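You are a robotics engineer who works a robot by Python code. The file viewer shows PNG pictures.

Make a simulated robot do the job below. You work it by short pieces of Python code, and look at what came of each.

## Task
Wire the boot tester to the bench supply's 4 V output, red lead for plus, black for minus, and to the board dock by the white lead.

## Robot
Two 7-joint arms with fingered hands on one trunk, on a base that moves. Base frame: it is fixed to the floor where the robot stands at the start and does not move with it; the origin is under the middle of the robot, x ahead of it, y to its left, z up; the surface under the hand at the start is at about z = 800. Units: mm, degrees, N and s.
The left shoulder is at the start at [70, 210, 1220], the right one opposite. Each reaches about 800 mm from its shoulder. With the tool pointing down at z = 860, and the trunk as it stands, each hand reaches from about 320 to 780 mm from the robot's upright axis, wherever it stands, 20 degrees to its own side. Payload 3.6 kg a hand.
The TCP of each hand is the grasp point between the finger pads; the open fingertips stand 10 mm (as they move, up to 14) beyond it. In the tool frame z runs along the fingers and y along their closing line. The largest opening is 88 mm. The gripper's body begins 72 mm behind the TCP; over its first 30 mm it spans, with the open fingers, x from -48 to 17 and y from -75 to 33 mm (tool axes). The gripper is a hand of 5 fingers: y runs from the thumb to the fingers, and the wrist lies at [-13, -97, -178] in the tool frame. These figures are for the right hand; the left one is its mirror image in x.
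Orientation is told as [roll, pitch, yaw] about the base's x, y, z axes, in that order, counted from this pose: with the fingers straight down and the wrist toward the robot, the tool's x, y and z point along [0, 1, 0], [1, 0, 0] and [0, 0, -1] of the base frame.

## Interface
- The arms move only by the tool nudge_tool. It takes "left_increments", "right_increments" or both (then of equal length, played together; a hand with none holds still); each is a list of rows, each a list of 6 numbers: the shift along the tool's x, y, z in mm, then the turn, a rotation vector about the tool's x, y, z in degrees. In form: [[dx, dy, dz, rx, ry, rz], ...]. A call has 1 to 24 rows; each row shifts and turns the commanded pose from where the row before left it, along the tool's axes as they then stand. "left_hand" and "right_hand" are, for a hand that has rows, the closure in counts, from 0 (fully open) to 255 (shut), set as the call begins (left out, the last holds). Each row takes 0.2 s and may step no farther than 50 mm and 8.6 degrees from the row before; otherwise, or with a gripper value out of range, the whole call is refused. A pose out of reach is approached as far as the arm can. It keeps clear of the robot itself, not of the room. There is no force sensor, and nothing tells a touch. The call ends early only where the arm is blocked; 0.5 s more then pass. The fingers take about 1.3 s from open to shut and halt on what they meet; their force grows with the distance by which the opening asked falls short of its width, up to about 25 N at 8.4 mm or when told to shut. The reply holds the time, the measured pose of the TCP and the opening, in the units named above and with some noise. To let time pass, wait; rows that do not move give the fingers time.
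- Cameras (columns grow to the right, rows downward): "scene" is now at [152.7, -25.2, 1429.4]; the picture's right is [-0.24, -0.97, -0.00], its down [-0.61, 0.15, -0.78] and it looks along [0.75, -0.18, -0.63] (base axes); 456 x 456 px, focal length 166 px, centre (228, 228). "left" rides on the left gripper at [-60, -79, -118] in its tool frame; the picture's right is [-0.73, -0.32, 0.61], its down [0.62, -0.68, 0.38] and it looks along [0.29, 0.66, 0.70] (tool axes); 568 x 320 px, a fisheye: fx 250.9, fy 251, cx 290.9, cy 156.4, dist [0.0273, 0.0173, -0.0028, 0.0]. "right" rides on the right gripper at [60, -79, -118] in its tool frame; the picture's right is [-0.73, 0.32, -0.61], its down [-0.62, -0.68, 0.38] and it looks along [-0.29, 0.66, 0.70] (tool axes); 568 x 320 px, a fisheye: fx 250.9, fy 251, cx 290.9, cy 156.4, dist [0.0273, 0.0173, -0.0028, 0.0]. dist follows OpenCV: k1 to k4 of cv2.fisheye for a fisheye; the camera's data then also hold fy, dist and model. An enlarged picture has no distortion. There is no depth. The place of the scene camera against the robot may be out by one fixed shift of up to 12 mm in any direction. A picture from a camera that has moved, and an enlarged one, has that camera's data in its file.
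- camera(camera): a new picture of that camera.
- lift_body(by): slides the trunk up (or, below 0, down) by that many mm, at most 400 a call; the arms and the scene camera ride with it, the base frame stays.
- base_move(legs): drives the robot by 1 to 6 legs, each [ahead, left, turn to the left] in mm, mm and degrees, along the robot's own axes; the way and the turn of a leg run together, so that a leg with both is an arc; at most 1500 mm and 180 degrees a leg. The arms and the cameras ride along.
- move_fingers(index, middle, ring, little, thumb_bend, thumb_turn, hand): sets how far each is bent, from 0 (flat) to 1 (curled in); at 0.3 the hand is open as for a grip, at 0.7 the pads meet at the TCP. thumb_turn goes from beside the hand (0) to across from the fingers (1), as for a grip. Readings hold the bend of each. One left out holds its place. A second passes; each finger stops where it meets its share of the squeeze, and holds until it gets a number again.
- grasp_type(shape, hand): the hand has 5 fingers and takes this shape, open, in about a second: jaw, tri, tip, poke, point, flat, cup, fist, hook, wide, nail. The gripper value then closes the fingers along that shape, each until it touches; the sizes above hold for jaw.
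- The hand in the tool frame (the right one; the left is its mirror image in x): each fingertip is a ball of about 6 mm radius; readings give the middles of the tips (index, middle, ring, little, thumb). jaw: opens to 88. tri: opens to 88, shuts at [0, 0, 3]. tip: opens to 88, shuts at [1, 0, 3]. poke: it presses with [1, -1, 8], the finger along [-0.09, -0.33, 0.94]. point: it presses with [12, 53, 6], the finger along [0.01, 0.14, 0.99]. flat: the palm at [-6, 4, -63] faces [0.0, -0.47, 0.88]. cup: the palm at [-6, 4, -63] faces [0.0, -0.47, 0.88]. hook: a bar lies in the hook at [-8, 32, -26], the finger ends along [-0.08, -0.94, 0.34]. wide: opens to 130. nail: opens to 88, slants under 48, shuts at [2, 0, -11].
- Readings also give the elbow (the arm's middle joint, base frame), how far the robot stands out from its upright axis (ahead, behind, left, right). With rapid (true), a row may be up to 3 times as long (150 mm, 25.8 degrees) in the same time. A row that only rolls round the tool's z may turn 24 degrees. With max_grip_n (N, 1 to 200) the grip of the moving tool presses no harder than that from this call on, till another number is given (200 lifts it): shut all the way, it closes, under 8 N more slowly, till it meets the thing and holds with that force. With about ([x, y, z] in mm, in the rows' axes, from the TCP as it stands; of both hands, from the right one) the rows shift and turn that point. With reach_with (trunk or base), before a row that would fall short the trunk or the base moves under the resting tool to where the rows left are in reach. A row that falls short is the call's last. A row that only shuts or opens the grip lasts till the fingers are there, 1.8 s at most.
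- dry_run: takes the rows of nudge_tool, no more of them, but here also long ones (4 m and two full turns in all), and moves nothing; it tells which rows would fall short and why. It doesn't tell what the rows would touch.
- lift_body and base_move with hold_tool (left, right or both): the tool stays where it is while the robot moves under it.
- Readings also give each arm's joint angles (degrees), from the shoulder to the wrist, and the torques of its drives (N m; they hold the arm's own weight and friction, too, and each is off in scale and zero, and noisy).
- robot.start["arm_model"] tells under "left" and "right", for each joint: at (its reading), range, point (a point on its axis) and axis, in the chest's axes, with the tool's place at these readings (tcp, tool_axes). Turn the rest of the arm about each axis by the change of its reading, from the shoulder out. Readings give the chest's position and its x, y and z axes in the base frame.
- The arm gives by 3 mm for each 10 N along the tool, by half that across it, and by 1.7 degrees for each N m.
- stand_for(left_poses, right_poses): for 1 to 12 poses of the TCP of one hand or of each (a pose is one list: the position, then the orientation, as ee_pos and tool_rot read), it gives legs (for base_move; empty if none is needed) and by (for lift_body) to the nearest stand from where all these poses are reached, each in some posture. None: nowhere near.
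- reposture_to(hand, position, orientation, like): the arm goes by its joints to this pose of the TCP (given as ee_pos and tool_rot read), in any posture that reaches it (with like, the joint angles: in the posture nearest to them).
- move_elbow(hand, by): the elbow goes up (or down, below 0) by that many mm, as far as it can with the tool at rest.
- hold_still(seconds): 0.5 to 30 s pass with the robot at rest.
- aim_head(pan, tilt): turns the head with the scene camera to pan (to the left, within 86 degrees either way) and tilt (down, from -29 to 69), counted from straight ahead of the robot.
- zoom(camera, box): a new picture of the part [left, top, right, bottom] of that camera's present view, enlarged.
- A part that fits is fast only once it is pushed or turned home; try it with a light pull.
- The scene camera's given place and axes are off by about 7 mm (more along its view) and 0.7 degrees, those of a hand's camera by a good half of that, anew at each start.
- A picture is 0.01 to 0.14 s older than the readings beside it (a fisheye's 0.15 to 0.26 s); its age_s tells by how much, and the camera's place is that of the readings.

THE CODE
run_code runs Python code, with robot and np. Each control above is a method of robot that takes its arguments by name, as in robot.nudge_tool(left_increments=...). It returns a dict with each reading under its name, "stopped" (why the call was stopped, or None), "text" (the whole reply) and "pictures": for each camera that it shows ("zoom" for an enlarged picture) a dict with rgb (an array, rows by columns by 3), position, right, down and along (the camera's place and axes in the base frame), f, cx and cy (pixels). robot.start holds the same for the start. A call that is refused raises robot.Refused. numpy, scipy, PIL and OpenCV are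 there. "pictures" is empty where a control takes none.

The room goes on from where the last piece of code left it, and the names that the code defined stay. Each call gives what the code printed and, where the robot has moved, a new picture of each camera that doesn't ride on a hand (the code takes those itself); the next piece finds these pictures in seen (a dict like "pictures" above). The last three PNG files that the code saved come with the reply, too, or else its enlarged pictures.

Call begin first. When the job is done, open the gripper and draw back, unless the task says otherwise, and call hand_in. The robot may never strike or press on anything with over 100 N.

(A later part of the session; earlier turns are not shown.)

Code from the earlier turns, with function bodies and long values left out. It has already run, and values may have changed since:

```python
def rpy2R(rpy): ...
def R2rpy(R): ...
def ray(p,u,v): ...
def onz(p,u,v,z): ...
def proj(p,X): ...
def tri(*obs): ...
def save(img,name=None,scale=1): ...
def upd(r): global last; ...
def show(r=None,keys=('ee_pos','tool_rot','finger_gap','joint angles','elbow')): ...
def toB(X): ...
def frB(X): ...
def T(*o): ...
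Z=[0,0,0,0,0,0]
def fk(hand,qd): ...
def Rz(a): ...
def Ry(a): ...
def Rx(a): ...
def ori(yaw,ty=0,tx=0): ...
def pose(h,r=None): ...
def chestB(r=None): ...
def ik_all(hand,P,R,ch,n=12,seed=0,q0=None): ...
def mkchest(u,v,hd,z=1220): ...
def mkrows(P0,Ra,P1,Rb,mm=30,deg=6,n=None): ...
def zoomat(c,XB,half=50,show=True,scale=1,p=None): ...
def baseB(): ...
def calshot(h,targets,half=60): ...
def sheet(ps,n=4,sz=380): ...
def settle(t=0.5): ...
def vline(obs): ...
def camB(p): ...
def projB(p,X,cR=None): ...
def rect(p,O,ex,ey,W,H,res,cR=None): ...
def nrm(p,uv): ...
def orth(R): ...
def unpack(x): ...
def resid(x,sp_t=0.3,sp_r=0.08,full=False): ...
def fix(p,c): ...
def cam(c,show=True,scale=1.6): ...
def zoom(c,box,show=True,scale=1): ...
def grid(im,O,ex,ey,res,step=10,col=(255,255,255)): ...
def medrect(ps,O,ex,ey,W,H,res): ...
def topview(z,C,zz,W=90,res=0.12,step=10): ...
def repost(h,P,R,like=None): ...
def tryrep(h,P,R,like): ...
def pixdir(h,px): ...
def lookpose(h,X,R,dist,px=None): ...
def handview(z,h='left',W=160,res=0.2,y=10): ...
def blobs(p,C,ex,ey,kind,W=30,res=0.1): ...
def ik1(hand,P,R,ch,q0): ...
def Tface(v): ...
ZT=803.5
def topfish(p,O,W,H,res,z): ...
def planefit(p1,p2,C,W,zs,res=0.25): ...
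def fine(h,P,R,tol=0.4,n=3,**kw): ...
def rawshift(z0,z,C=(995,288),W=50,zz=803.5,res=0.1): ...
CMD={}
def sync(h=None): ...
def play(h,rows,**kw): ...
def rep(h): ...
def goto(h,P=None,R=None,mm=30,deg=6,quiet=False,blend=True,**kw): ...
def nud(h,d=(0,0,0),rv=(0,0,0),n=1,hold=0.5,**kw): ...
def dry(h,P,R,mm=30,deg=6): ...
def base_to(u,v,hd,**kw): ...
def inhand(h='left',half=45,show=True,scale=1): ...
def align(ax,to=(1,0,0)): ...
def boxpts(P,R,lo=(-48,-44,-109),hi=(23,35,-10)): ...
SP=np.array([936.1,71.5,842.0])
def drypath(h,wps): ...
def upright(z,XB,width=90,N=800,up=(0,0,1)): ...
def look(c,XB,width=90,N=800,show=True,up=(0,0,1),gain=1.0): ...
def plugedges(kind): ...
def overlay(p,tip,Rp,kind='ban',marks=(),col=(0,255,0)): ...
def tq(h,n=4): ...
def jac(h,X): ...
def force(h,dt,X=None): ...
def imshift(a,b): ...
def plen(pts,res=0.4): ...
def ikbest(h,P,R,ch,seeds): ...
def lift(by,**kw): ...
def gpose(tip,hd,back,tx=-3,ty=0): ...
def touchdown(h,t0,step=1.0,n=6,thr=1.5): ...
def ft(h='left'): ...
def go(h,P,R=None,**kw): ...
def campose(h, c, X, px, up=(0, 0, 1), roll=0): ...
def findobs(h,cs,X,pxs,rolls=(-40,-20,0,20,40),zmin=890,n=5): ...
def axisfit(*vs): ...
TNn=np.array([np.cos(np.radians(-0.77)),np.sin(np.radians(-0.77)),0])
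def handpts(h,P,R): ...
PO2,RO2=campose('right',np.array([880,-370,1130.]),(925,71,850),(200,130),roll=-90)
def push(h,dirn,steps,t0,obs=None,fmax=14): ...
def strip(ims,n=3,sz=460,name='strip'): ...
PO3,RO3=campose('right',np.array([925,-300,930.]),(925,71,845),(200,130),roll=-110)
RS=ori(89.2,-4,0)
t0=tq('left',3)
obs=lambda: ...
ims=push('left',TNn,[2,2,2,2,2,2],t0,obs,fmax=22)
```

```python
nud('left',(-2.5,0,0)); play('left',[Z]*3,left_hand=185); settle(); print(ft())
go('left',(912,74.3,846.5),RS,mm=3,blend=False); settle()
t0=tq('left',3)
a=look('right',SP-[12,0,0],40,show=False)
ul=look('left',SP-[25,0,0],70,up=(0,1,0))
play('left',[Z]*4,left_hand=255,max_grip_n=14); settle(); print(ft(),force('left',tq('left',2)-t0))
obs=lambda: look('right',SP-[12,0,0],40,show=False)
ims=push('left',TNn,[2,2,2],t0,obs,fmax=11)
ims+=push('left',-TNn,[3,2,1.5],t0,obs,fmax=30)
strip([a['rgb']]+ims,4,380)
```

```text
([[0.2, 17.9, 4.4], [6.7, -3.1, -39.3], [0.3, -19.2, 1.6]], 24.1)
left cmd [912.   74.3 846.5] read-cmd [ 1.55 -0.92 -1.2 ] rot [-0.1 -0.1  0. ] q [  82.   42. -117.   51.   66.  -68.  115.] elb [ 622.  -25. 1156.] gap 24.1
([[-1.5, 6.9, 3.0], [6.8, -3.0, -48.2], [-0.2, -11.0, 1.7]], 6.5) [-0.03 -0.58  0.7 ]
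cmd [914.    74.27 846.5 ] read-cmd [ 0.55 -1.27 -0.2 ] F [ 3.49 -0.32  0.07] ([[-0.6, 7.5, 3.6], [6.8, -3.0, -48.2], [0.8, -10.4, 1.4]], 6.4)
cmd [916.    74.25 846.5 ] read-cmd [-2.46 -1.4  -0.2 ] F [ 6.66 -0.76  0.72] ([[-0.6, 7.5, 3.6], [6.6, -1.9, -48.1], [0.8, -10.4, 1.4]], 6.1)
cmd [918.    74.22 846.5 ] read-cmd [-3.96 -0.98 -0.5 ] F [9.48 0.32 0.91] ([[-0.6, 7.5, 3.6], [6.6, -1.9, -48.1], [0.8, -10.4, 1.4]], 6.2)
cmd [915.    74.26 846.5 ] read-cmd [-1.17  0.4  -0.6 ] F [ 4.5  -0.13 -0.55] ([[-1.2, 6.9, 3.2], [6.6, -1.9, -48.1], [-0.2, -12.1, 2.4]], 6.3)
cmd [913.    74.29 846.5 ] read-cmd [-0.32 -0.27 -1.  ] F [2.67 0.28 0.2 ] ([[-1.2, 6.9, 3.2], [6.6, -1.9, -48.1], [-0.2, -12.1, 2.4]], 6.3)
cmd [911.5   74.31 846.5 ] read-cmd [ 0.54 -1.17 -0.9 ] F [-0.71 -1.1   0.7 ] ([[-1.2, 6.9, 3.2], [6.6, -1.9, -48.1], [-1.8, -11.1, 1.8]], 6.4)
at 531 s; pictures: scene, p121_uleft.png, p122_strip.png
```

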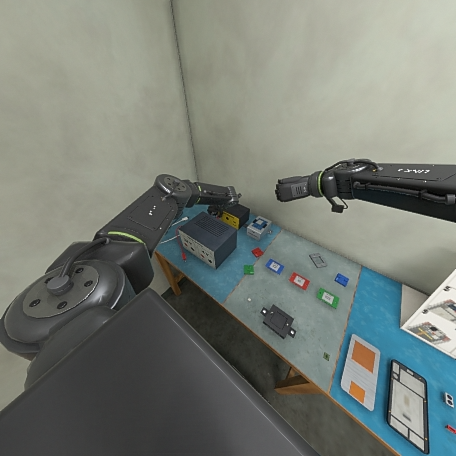

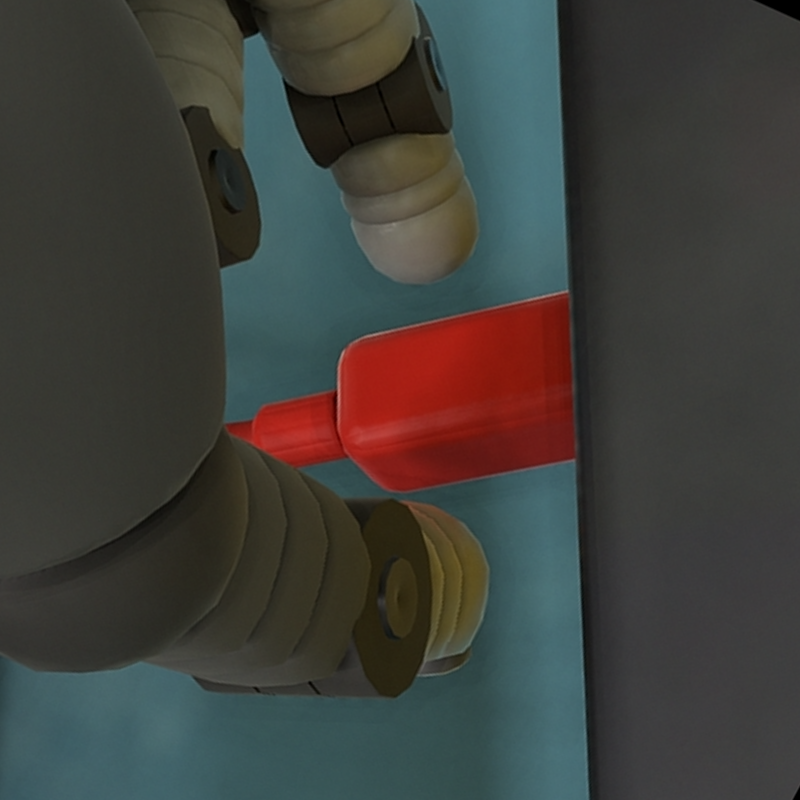

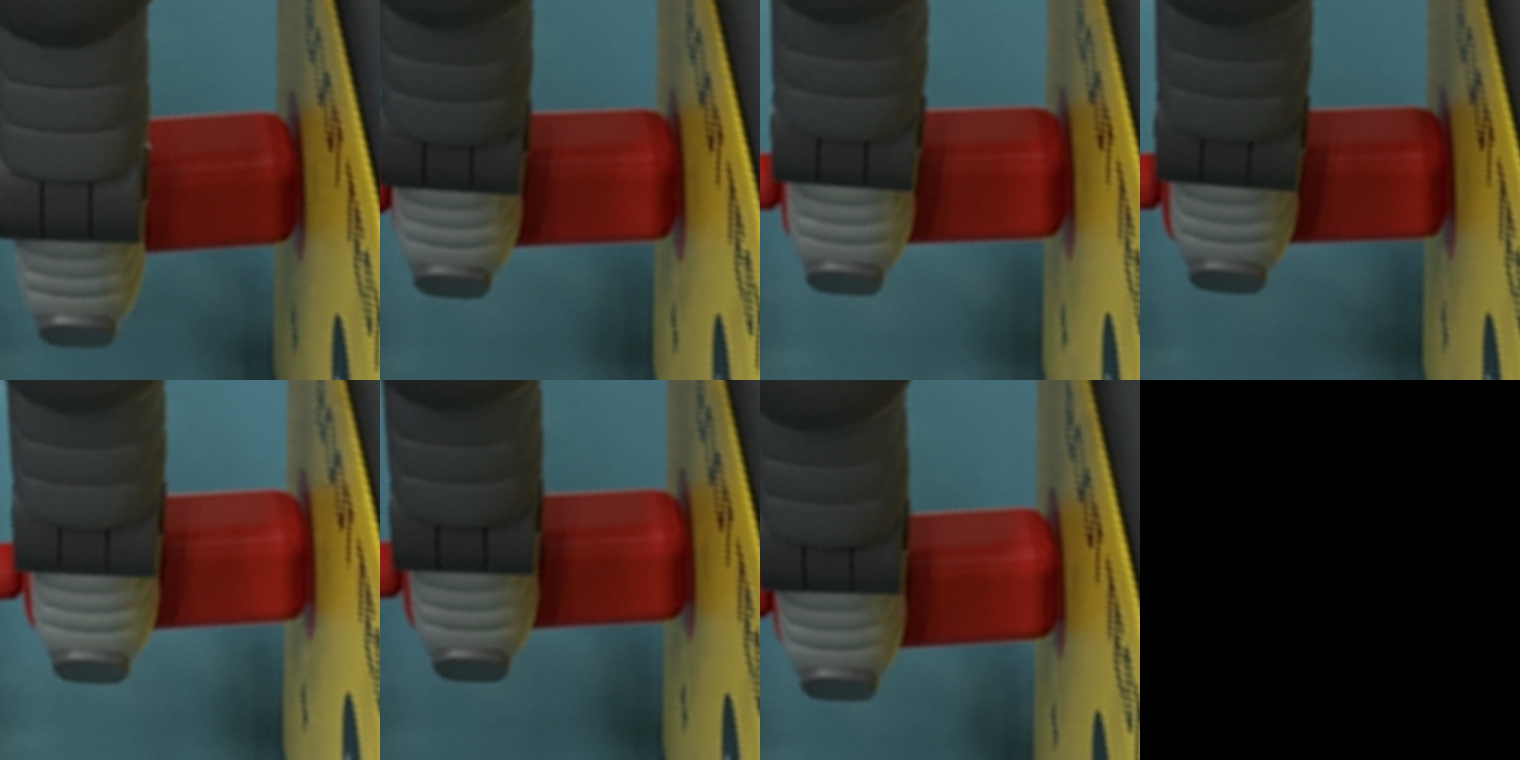

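```python
ims=push('left',-TNn,[1.2,1.2],t0,obs,fmax=4.5)
ims+=push('left',TNn,[4,3,2],t0,obs,fmax=11)
ims+=push('left',-TNn,[5],t0,None,fmax=30)
play('left',[Z]*3,left_hand=185); settle()
go('left',(900,74,900),RS,mm=8); settle()
ims.append(obs()['rgb']); strip(ims,3,400)
ur=look('right',SP-[25,0,0],110)
```

```text
cmd [910.3   74.32 846.5 ] read-cmd [ 1.84 -2.01 -0.4 ] F [-4.12 -1.31  1.17] ([[-0.3, 6.5, 3.5], [6.6, -1.9, -48.1], [-1.8, -11.1, 1.8]], 6.6)
cmd [909.1   74.34 846.5 ] read-cmd [ 2.82 -1.14  0.3 ] F [-5.33 -0.47  1.18] ([[-0.4, 7.9, 3.1], [6.6, -1.9, -48.1], [-2.3, -12.5, 2.4]], 6.1)
cmd [913.1   74.29 846.5 ] read-cmd [ 0.19  0.38 -0.2 ] F [0.08 0.17 0.78] ([[-0.4, 7.9, 3.1], [6.6, -1.9, -48.1], [-1.0, -12.2, 1.8]], 6.1)
cmd [916.1   74.24 846.5 ] read-cmd [-1.15 -0.02 -0.2 ] F [7.09 0.09 0.83] ([[-0.4, 7.9, 3.1], [6.6, -1.9, -48.1], [0.6, -10.9, 2.4]], 6.1)
cmd [918.1   74.22 846.5 ] read-cmd [-2.57  0.44 -0.4 ] F [9.93 1.37 1.09] ([[-1.1, 7.3, 3.7], [6.6, -1.9, -48.1], [1.2, -10.7, 1.9]], 5.7)
cmd [913.1   74.29 846.5 ] read-cmd [ 0.36 -2.65 -0.4 ] F [2.61 0.59 0.95] ([[-0.8, 6.6, 3.9], [6.6, -1.9, -48.1], [-0.9, -10.9, 2.3]], 5.8)
left cmd [900.  74. 900.] read-cmd [ 0.84 -0.89  0.  ] rot [-0.1  0.1 -0.1] q [  89.   48. -117.   63.   64.  -74.  116.] elb [ 601.    6. 1193.] gap 26.6
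at 546 s; pictures: scene, p123_strip.png, p124_uright.png
```

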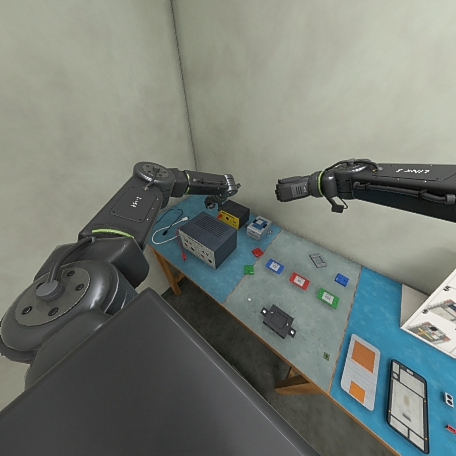

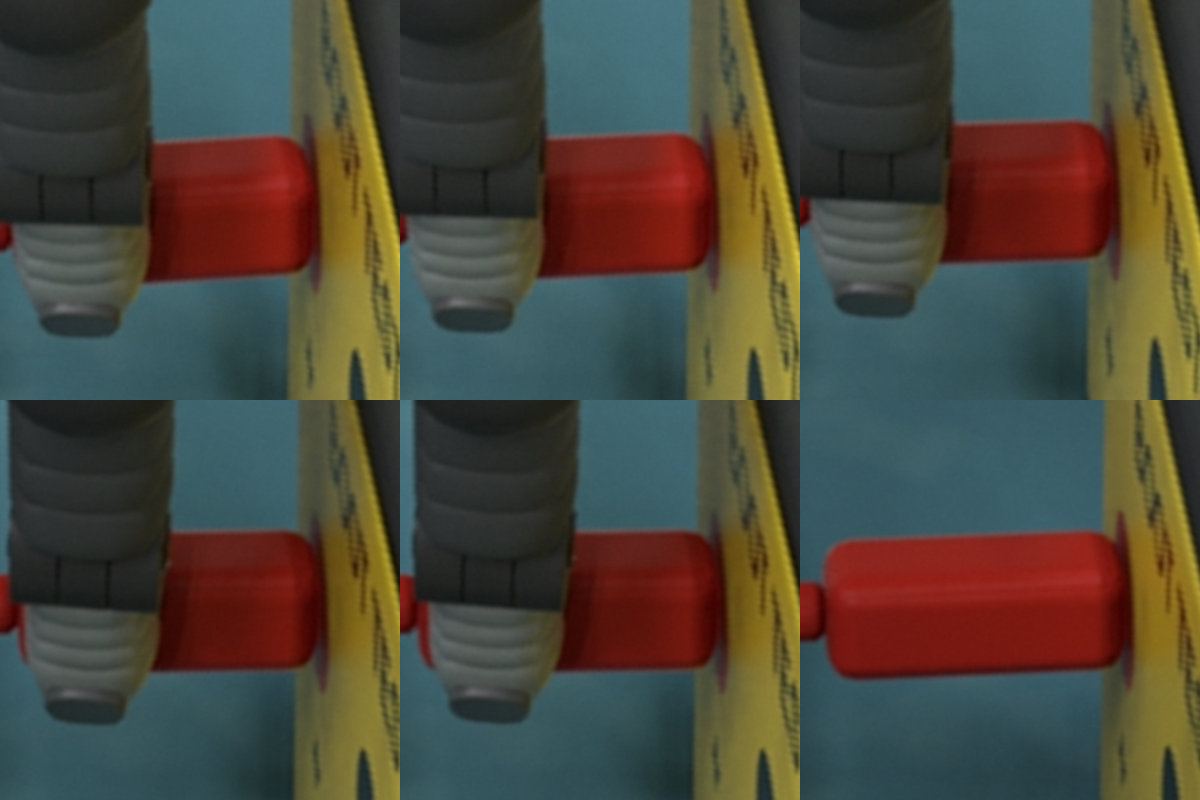

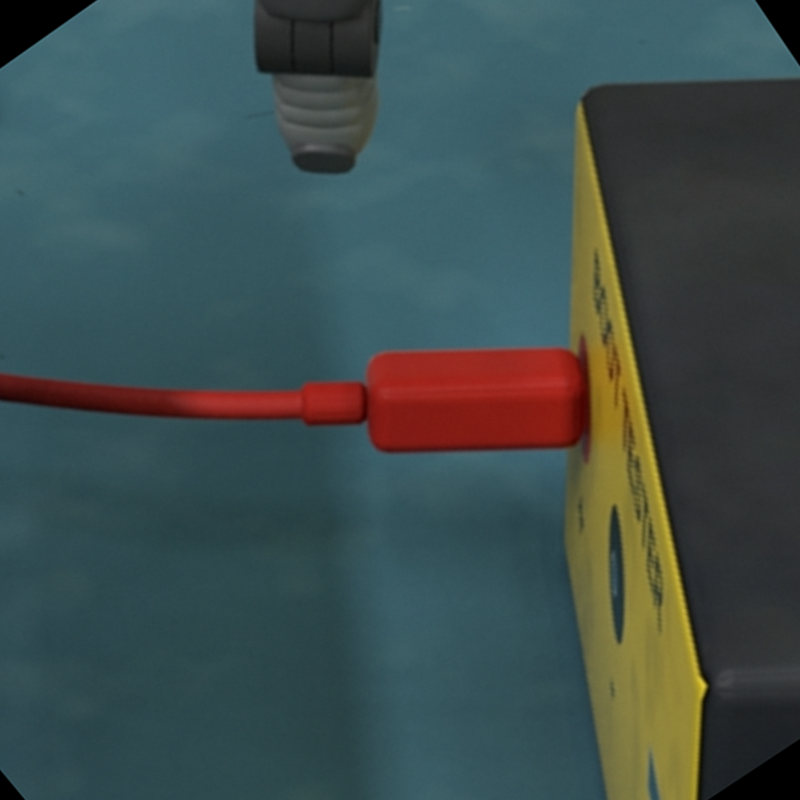

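```python
go('left',(895,74,1020),ori(70,-4,0),mm=20)
go('right',(800,-380,1130),RO2,mm=30)
base_to(130,-380,0); lift(70)
upd(robot.aim_head(pan=35,tilt=42))
print(dry('left',(640,50,960),ori(-30,0,0)))
go('left',(660,80,1060),ori(0,0,0))
go('left',(640,50,940),ori(-30,0,0),mm=20); settle()
pl=cam('left')
save(topfish(pl,(900,240),330,320,0.35,ZT+4),'map')
```

```text
left cmd [ 895.   74. 1020.] read-cmd [ 1.1  -1.06  0.6 ] rot [-0.09  0.03  0.1 ] q [ 107.   60. -117.   80.   63.  -77.   96.] elb [ 549.   44. 1246.] gap 26.6
right cmd [ 800. -380. 1130.] read-cmd [ 0.54  2.66 -2.1 ] rot [-0.3   0.08  0.09] q [ 126.   32. -129.  110.    8.   22.   10.] elb [ 609. -769. 1354.] gap 0.0
base (array([ 128.19, -375.7 ]), -0.10000000000000142) L [ 715.32  110.72 1020.2 ] R [ 621.92 -339.61 1129.2 ] [619.0, 267.0, 533.0, 425.0]
chest [ 132.88 -376.83 1278.  ] L [ 715.63  109.34 1091.6 ] R [ 621.92 -341.32 1197.2 ]
every row is in reach
left cmd [ 660.   80. 1060.] read-cmd [ 0.28 -0.53 -0.4 ] rot [ 0.2 -0.  -0.1] q [ 104.   81. -113.   95.   80.  -45.   19.] elb [ 274.  129. 1285.] gap 26.6
left cmd [640.  50. 940.] read-cmd [0.9  1.08 0.1 ] rot [-0.27 -0.07 -0.  ] q [  82.   75. -111.   84.  118.  -29.  -40.] elb [ 303.  124. 1259.] gap 26.3
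at 562 s; pictures: scene, p125_left.png, p126_map.png
```

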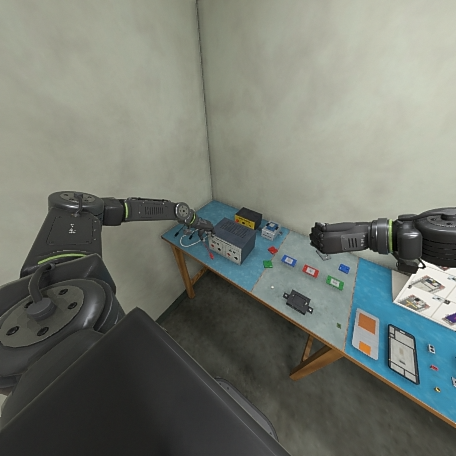

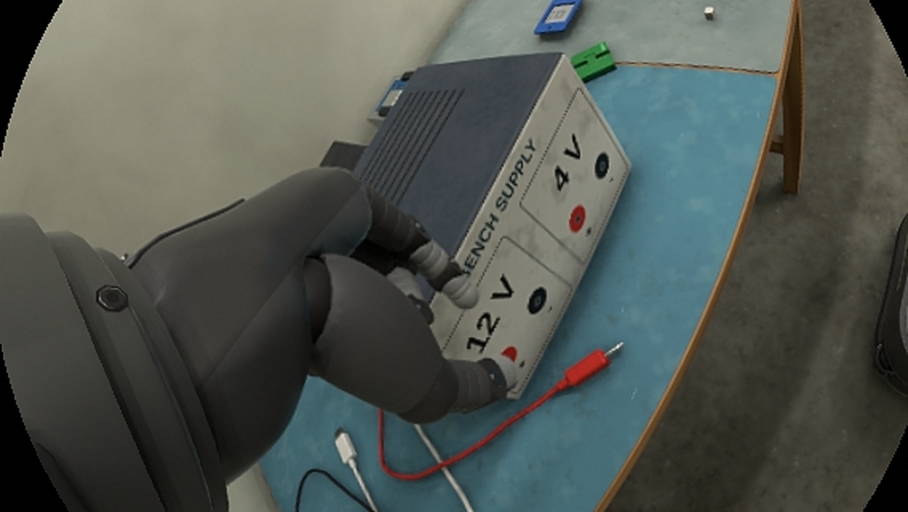

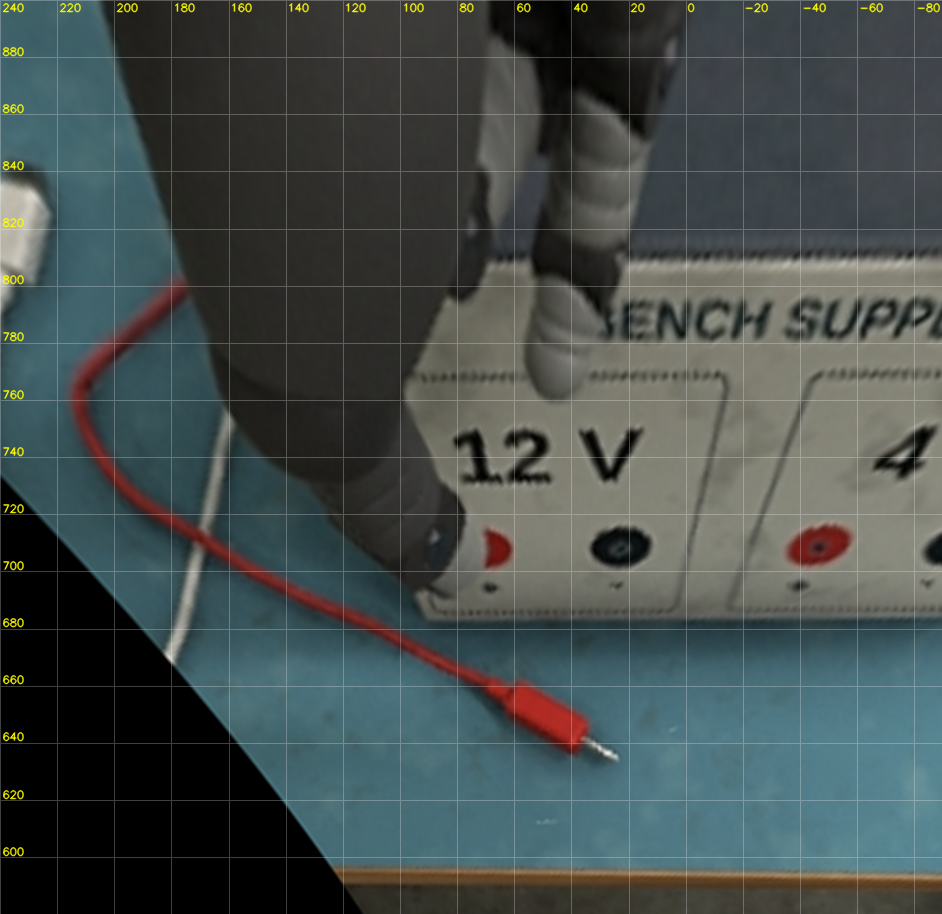

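```python
z=zoomat('left',(649,49,809),45,False); save(topview(z,(650,50),ZT+5.5,80,0.11),'red')
S1=zoomat('left',(687,-55,843),50,False)
go('left',(630,40,880),ori(-29,0,-5),mm=15); settle()
S2=zoomat('left',(687,-55,843),60,False)
z=zoomat('left',(649,49,809),50,False); save(topview(z,(650,50),ZT+5.5,80,0.11),'red')
pl=cam('left')
for nm,C,kind in [('S+',(687,-33,843),'red'),('S-',(687,-75,843),'blk')]:
    obs_=[]
    for p in (S1,S2):
        X,ax_,uv=blobs(p,C,(0,-1,0),(0,0,-1),kind,W=36); print(nm,X,ax_); obs_.append((p,*uv))
    print(nm,T(*obs_))
```

```text
left cmd [630.  40. 880.] read-cmd [-1.55  0.13 -0.1 ] rot [-0.13  0.18 -0.02] q [  65.   73. -103.   82.  133.  -17.  -58.] elb [ 302.  118. 1227.] gap 26.3
S+ [687.  -35.1 840.1] [17.92 18.08]
S+ [687.   -34.5  840.43] [17.98 18.03]
S+ (array([686.51, -34.57, 840.87]), [0.3, 0.3])
S- [687.   -77.03 840.53] [17.78 17.99]
S- [687.   -76.45 840.63] [17.87 17.96]
S- (array([687.05, -76.77, 840.55]), [0.2, 0.2])
at 564 s; pictures: scene, p127_red.png, p128_red.png, p129_left.png
```

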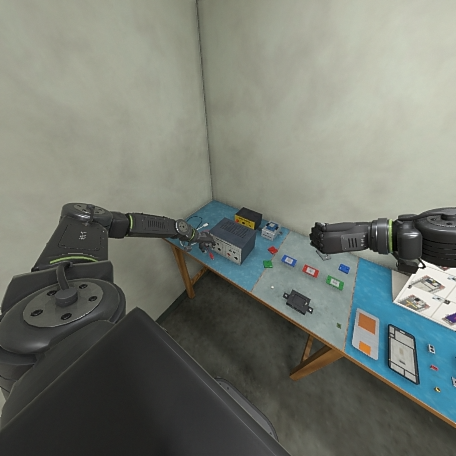

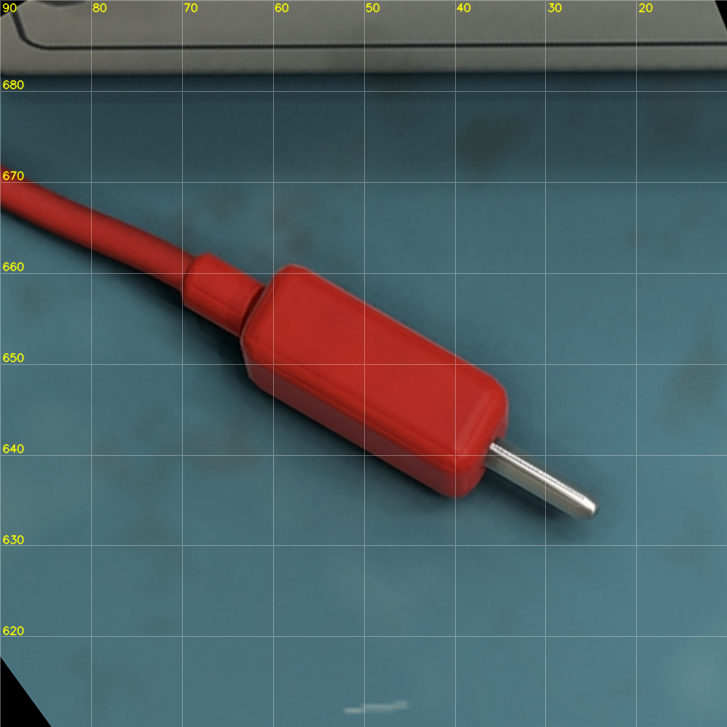

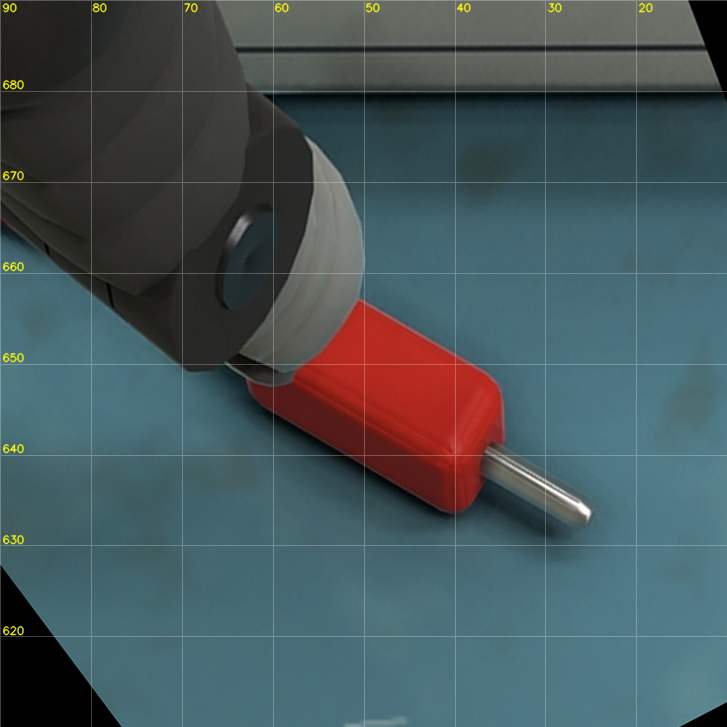

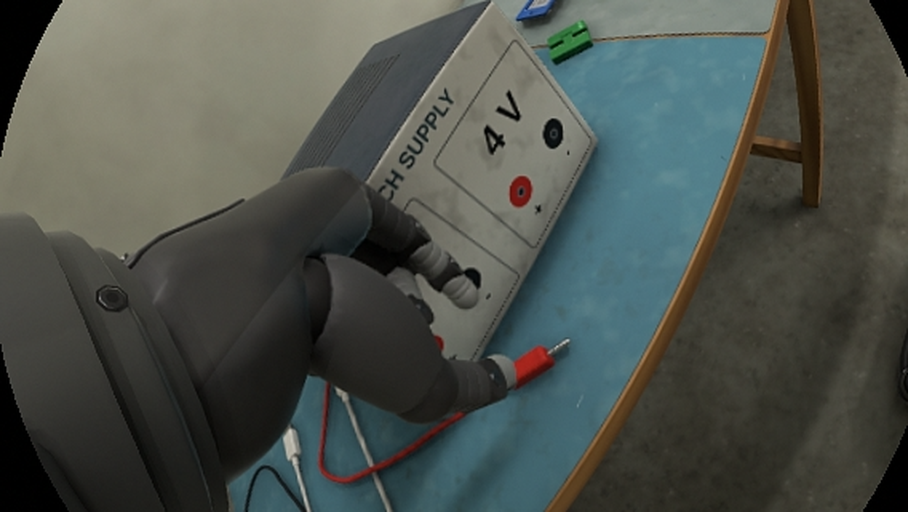

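```python
SPp=np.array([686.6,-34.7,841.5]); SMp=np.array([687.0,-76.8,841.4])
G,Rg=gpose((634.5,24.8),-120.3,36.5,tx=-5)
G=G-1.0*np.array([0.863,-0.505]); print(G)
play('left',[Z]*2,left_hand=188); settle(); print(ft())
go('left',(G[0]-4,G[1],850),Rg,mm=8); t0=tq('left',2)
for zz in (830,820,815):
    goto('left',(*G,zz),Rg,mm=5,quiet=True,blend=False); t1=tq('left',1); print(zz,pose('left')[0]-CMD['left'][0],'F',force('left',t1-t0))
z=zoomat('left',(*G,809),55,True)
ur=look('right',(665,50,850),160)
```

```text
[652.05  56.82]
([[-0.1, 16.9, 3.1], [7.0, -3.2, -39.2], [0.0, -17.8, 2.4]], 23.6)
left cmd [648.05  56.82 850.  ] read-cmd [ 0.46  0.74 -1.6 ] rot [-0.09  0.05  0.19] q [ 55.  66. -92.  68. 143. -23. -73.] elb [ 321.  100. 1194.] gap 23.6
830 [-0.74  1.25  0.3 ] F [-0.32 -0.17  1.43]
820 [-1.05  1.78 -0.  ] F [-1.08  0.13  1.81]
815 [-1.13  1.43  1.2 ] F [-1.27  0.74  2.87]
at 572 s; pictures: scene, p130_zleft.png, p131_uright.png
```

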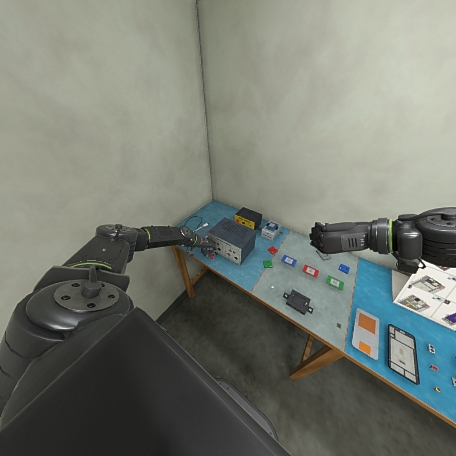

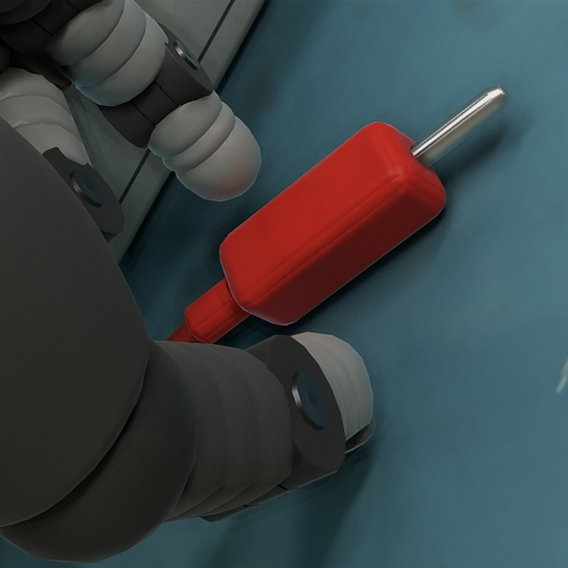

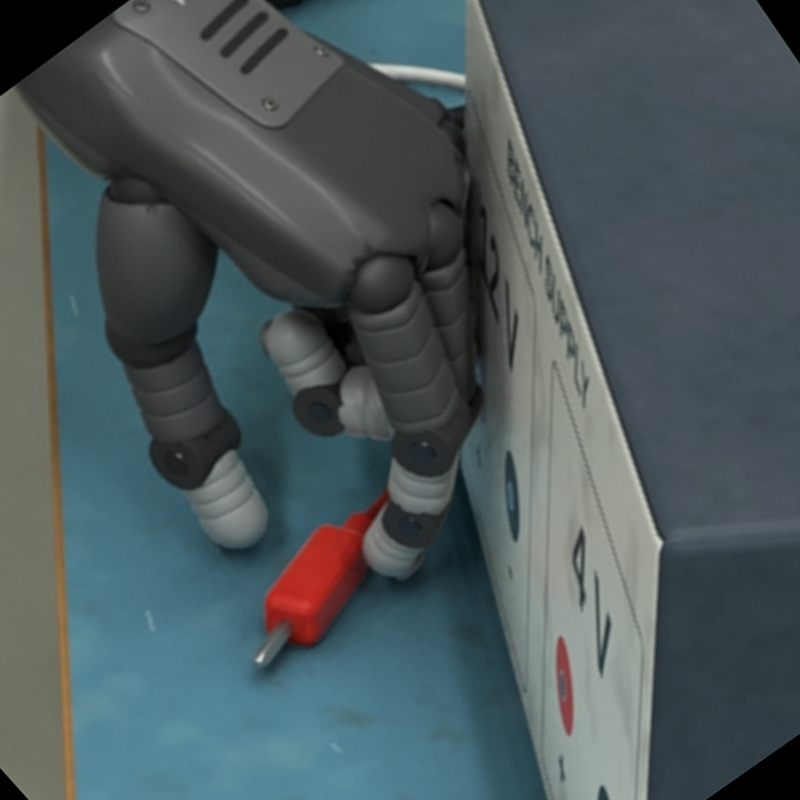

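```python
nud('left',(-0.8,-1.5,0)); t0=tq('left',3)
touchdown('left',t0,1.0,8)
z=zoomat('left',(*G,809),55,True)
play('left',[Z]*4,left_hand=255,max_grip_n=18); settle(); print(ft(),force('left',tq('left',1)-t0))
z=zoomat('left',(*G,809),55,True)
nud('left',(-8,0,30),n=5); print(ft())
z=inhand(half=55)
```

```text
cmd z 814.0 read 815.3 F [-0.74  0.55  0.81] [[-0.1, 16.9, 3.1], [7.0, -3.2, -39.2], [0.0, -17.8, 2.4]]
cmd z 813.0 read 815.1 F [-0.54  0.42  1.24] [[-0.1, 16.9, 3.1], [7.0, -3.2, -39.2], [0.0, -17.8, 2.4]]
cmd z 812.0 read 812.7 F [-0.53 -0.03  1.26] [[-0.1, 16.9, 3.1], [7.0, -3.2, -39.2], [0.0, -17.8, 2.4]]
cmd z 811.0 read 811.3 F [ 0.15  0.37 -1.05] [[-0.1, 16.9, 3.1], [7.0, -3.2, -39.2], [0.0, -17.8, 2.4]]
cmd z 810.0 read 812.9 F [-0.36  0.67 -2.18] [[-0.1, 16.9, 3.1], [7.0, -3.2, -39.2], [1.1, -18.0, 2.6]]
([[-1.2, 7.8, 3.5], [6.8, -2.0, -49.0], [-0.1, -10.7, 2.9]], 4.2) [ 1.66 -0.66 -3.55]
([[-1.2, 7.7, 3.7], [6.8, -2.0, -49.0], [-1.5, -9.7, 1.8]], 4.2)
at 587 s; pictures: scene, p132_zleft.png, p133_zleft.png, p134_zleft.png
```

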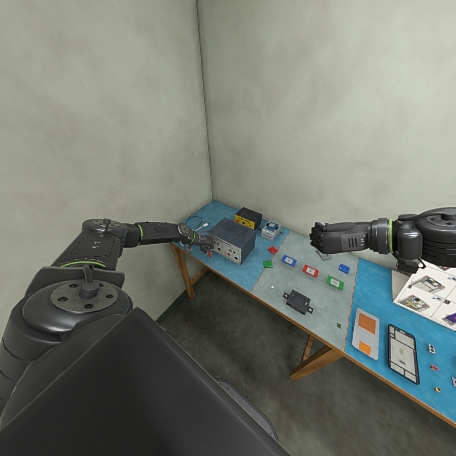

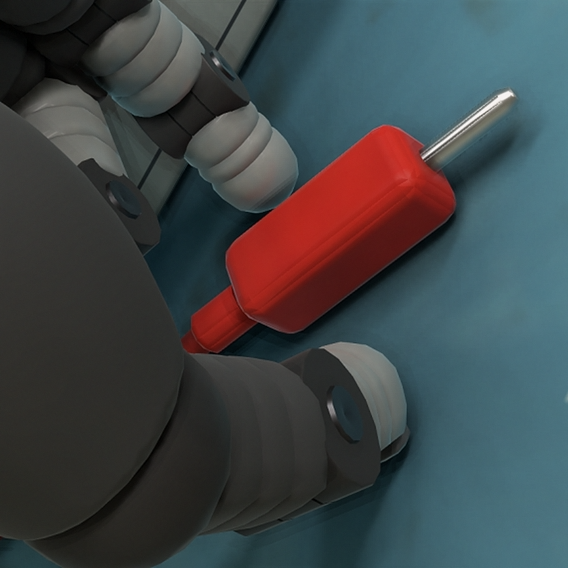

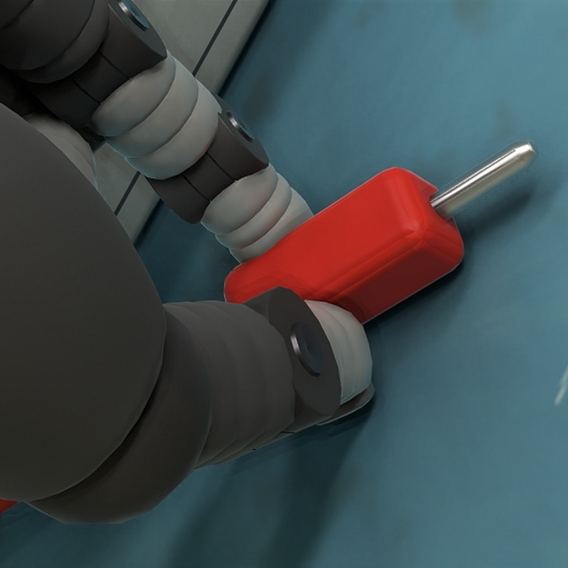

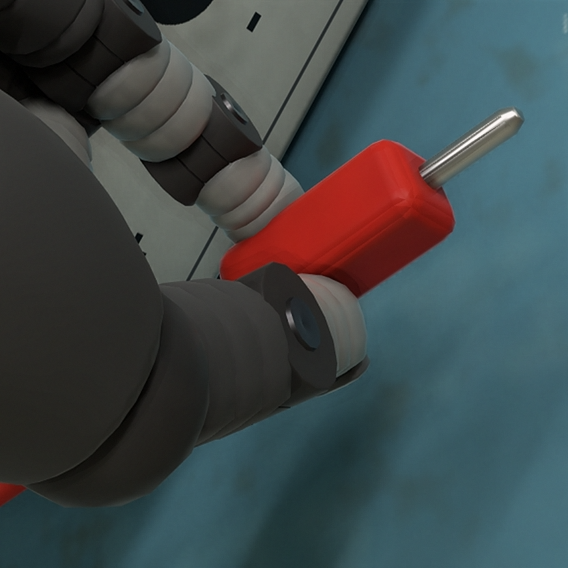

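```python
RS=ori(90.5,-2,0)
go('left',(622,35,850),ori(0,0,-3),mm=6,deg=4)
base_to(120,-450,0,hold_tool='left')
print(drypath('left',[((615,10,850),ori(45,0,0)),((628,-20,848),RS),((643,-35,845),RS),((670,-35,845),RS)]))
PO,RO=campose('right',np.array([655,-340,925.]),(675,-35,845),(200,130),roll=-100)
print(PO,boxpts(PO,RO),dry('right',PO,RO))
```

```text
left cmd [622.  35. 850.] read-cmd [-0.86  0.69  0.7 ] rot [-0.2  -0.1  -0.31] q [ 25.  70. -57.  91.  38. -26.  44.] elb [ 269.  112. 1169.] gap 3.1
base (array([ 119.99, -450.29]), -0.10000000000000142) L [620.65  37.85 849.1 ] R [ 614.31 -412.91 1196.8 ] [532.0, 267.0, 567.0, 425.0]
('every row is in reach', 14)
[ 660.02 -188.79  954.6 ] (array([ 561.52, -304.68,  926.44]), array([ 690.46, -166.03, 1022.29])) every row is in reach
at 593 s; pictures: scene
```

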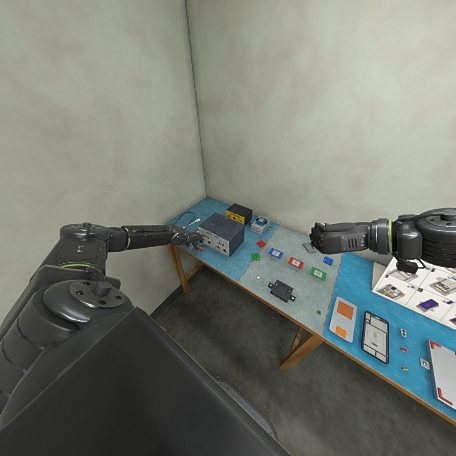

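```python
PO,RO=campose('right',np.array([645,-450,925.]),(675,-35,845),(200,130),roll=-100)
print(PO,boxpts(PO,RO))
go('right',PO,RO,mm=25)
go('left',(615,10,850),ori(45,0,0),mm=6,deg=4)
go('left',(632,-28,848),RS,mm=5,deg=4); settle(); print(ft())
P,R=pose('left')
ur=look('right',P+R@[-18,0,3.],100)
ul=look('left',P+R@[-20,0,3.],70,up=(0,1,0))
zs=zoomat('scene',(720,60,850),55,True,1.8)
```

```text
[ 650.87 -301.11  964.52] (array([ 551.76, -416.44,  936.8 ]), array([ 681.12, -280.84, 1025.24]))
right cmd [ 650.87 -301.11  964.52] read-cmd [1.37 0.91 0.88] rot [0.15 0.22 0.14] q [ 59.  14. -94.  66.  -4.  33. -34.] elb [ 453. -708. 1125.] gap 0.0
left cmd [615.  10. 850.] read-cmd [ 0.05 -0.29  1.2 ] rot [ 0.14 -0.14 -0.3 ] q [ 24.  62. -48.  89.  23. -60.  84.] elb [ 273.   20. 1142.] gap 3.7
left cmd [632. -28. 848.] read-cmd [-0.42 -0.52 -0.6 ] rot [0.1 0.2 0. ] q [ 63.  51. -97.  77.  45. -81. 133.] elb [ 384.  -24. 1179.] gap 3.7
([[-1.2, 7.7, 3.7], [6.8, -2.0, -49.0], [0.3, -9.7, 3.8]], 3.7)
at 602 s; pictures: scene, p135_uright.png, p136_uleft.png, p137_zscene.png
```

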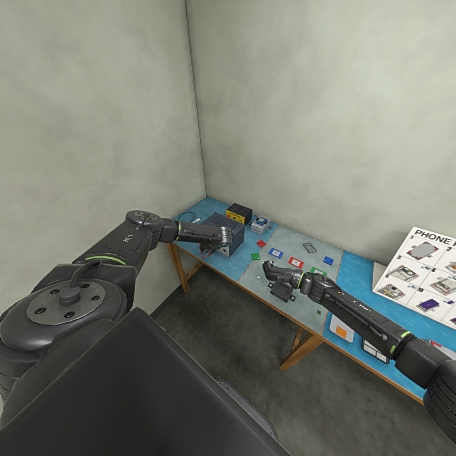

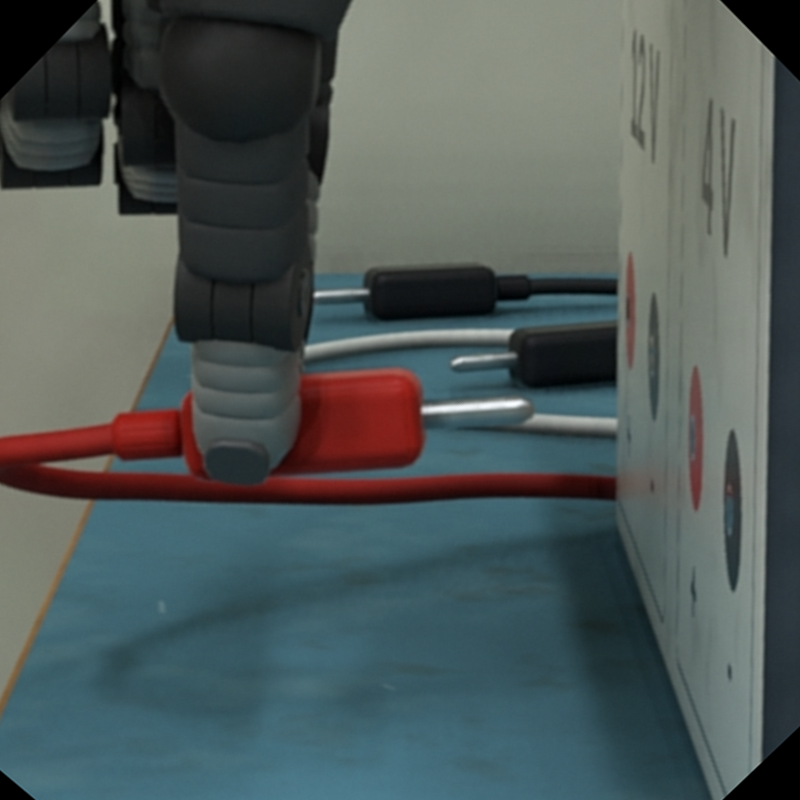

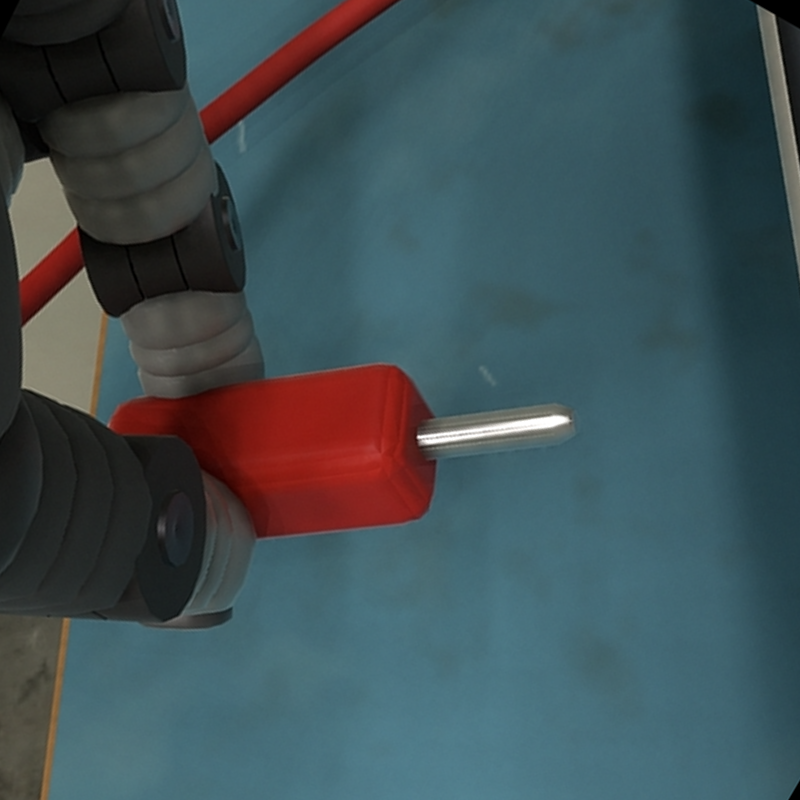

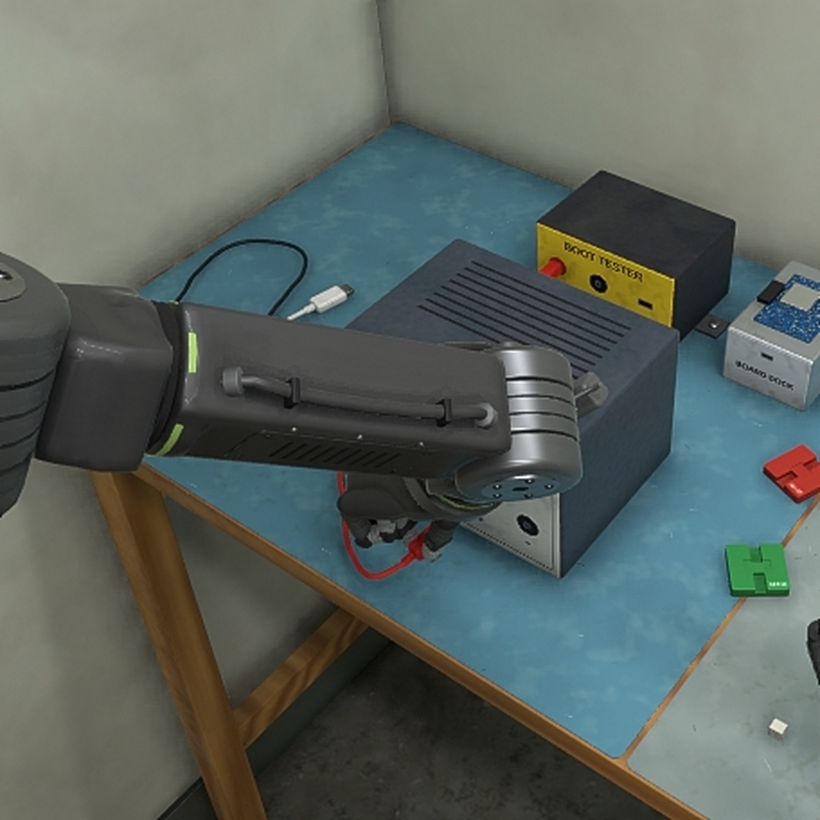

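```python
def hvec(hd,up=0): return np.array([np.cos(np.radians(hd))*np.cos(np.radians(up)),np.sin(np.radians(hd))*np.cos(np.radians(up)),np.sin(np.radians(up))])
SN=hvec(0.4)
tip,d=axisfit((ur,(533,409),(113,437)),(ul,(576,421),(420,441)))
P,R=CMD['left']; tipT=R.T@(tip-P); print(tipT,R.T@d)
RI=align(d,hvec(0.4,1.0))@R; PI=SPp-RI@tipT; print(PI)
print(handpts('left',PI+[14,0,0],RI))
print(drypath('left',[(PI+[-5,0,0],RI),(PI+[20,0,0],RI)]))
go('left',PI+[-5,0,0],RI,mm=4,deg=2,blend=False); settle()
ur1=look('right',SPp-[12,0,0],50,show=False); save(overlay(ur1,None,None,marks=[SPp]),'r1')
ul=look('left',SPp-[14,0,0],60,up=(0,1,0),show=False); save(overlay(ul,None,None,marks=[SPp]),'l')
```

```text
tip [666.5  -32.94 844.4 ] [0.4, 0.4] heading -4.0 pitch up 4.5
[-34.49  -5.03   4.51] [-1.   -0.08 -0.05]
[651.95 -32.62 846.99]
{'ringPIP': array([633., -25., 872.]), 'litPIP': array([622., -28., 882.]), 'litMCP': array([620., -22., 920.]), 'idxDIP': array([679.,  -6., 854.]), 'idxPIP': array([680.,   4., 874.]), 'idxMCP': array([685., -11., 914.]), 'thbase': array([693., -76., 911.]), 'cam': array([ 736., -106.,  963.])}
('every row is in reach', 2)
left cmd [646.95 -32.62 846.99] read-cmd [ 0.16 -0.88 -0.19] rot [-0.1  -0.12 -0.19] q [  68.   44. -103.   67.   54.  -81.  132.] elb [ 412.  -51. 1186.] gap 3.7
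at 604 s; pictures: scene, p138_r1.png, p139_l.png
```

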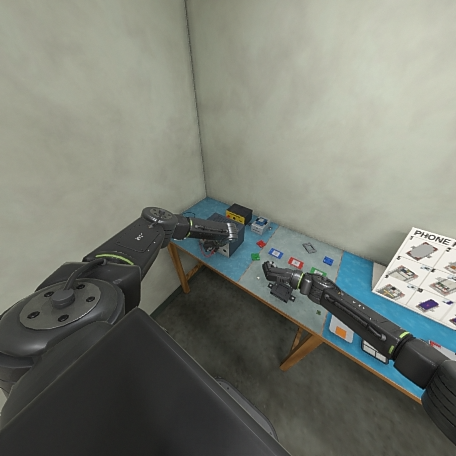

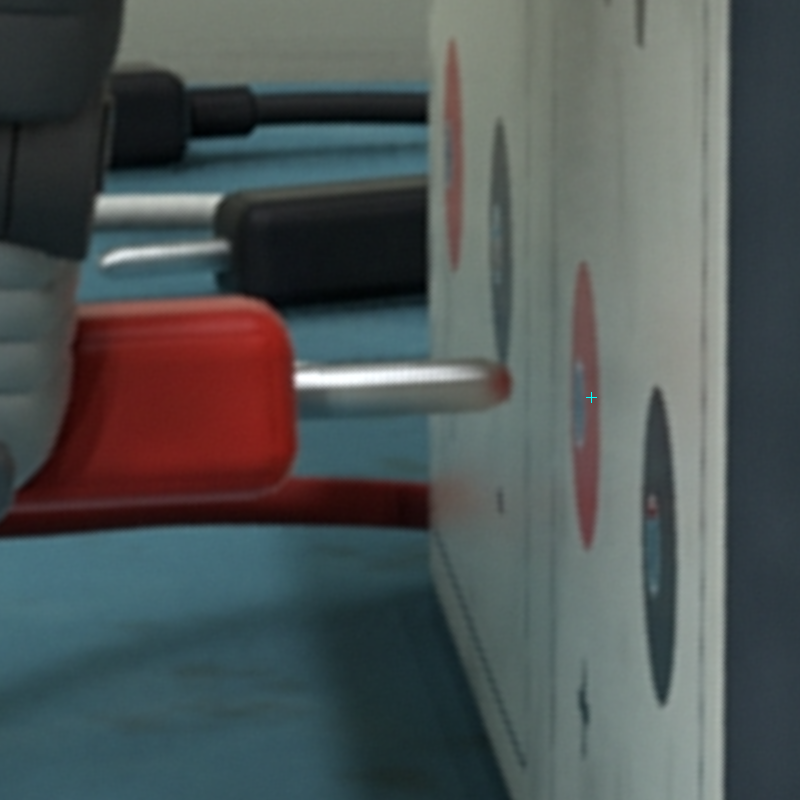

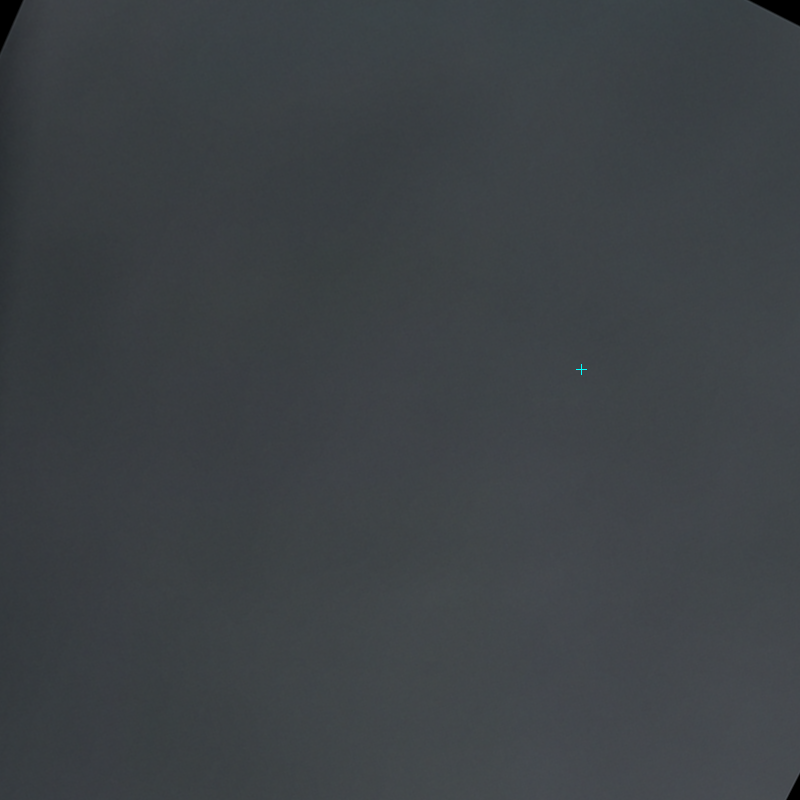

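```python
def planepix(p,uv,C,n):
    o,dd=ray(p,*uv); o=toB(o); dd=toB(dd); return o+dd*((np.array(C)-o)@n)/(dd@n)
def offs(C,n,*vs):
    # vs: (picture, pixel of the pin tip, pixel of the socket); returns tip minus socket
    A=[];b=[]
    for p,a,s_ in vs:
        o,Rc=camB(p); D=(np.array(C)-o)@Rc[:,2]; k_=D/p['f']
        r_=(np.array(C)-o)/D
        A+= [Rc[:,0]-Rc[:,2]*(r_@Rc[:,0]),Rc[:,1]-Rc[:,2]*(r_@Rc[:,1])]; b+=[(a[0]-s_[0])*k_,(a[1]-s_[1])*k_]
    e=np.linalg.lstsq(np.array(A),np.array(b),rcond=None)[0]; print('tip - socket',e,'res',np.array(A)@e-b); return e
PO2,RO2=campose('right',np.array([635,-440,1150.]),(675,-35,845),(200,130),roll=-80)
print(PO2,boxpts(PO2,RO2))
go('right',PO2,RO2,mm=25); settle()
ur2=look('right',SPp-[12,0,0],50,show=False); save(overlay(ur2,None,None,marks=[SPp]),'r2')
```

```text
[ 667.93 -292.75 1118.43] (array([ 568.38, -392.81, 1100.16]), array([ 708.09, -250.18, 1226.32]))
right cmd [ 667.93 -292.75 1118.43] read-cmd [ 0.73 -0.56  1.67] rot [-0.21 -0.09  0.09] q [ 111.    6. -127.   82.    9.   21.   22.] elb [ 485. -670. 1376.] gap 0.0
at 606 s; pictures: scene, p140_r2.png
```

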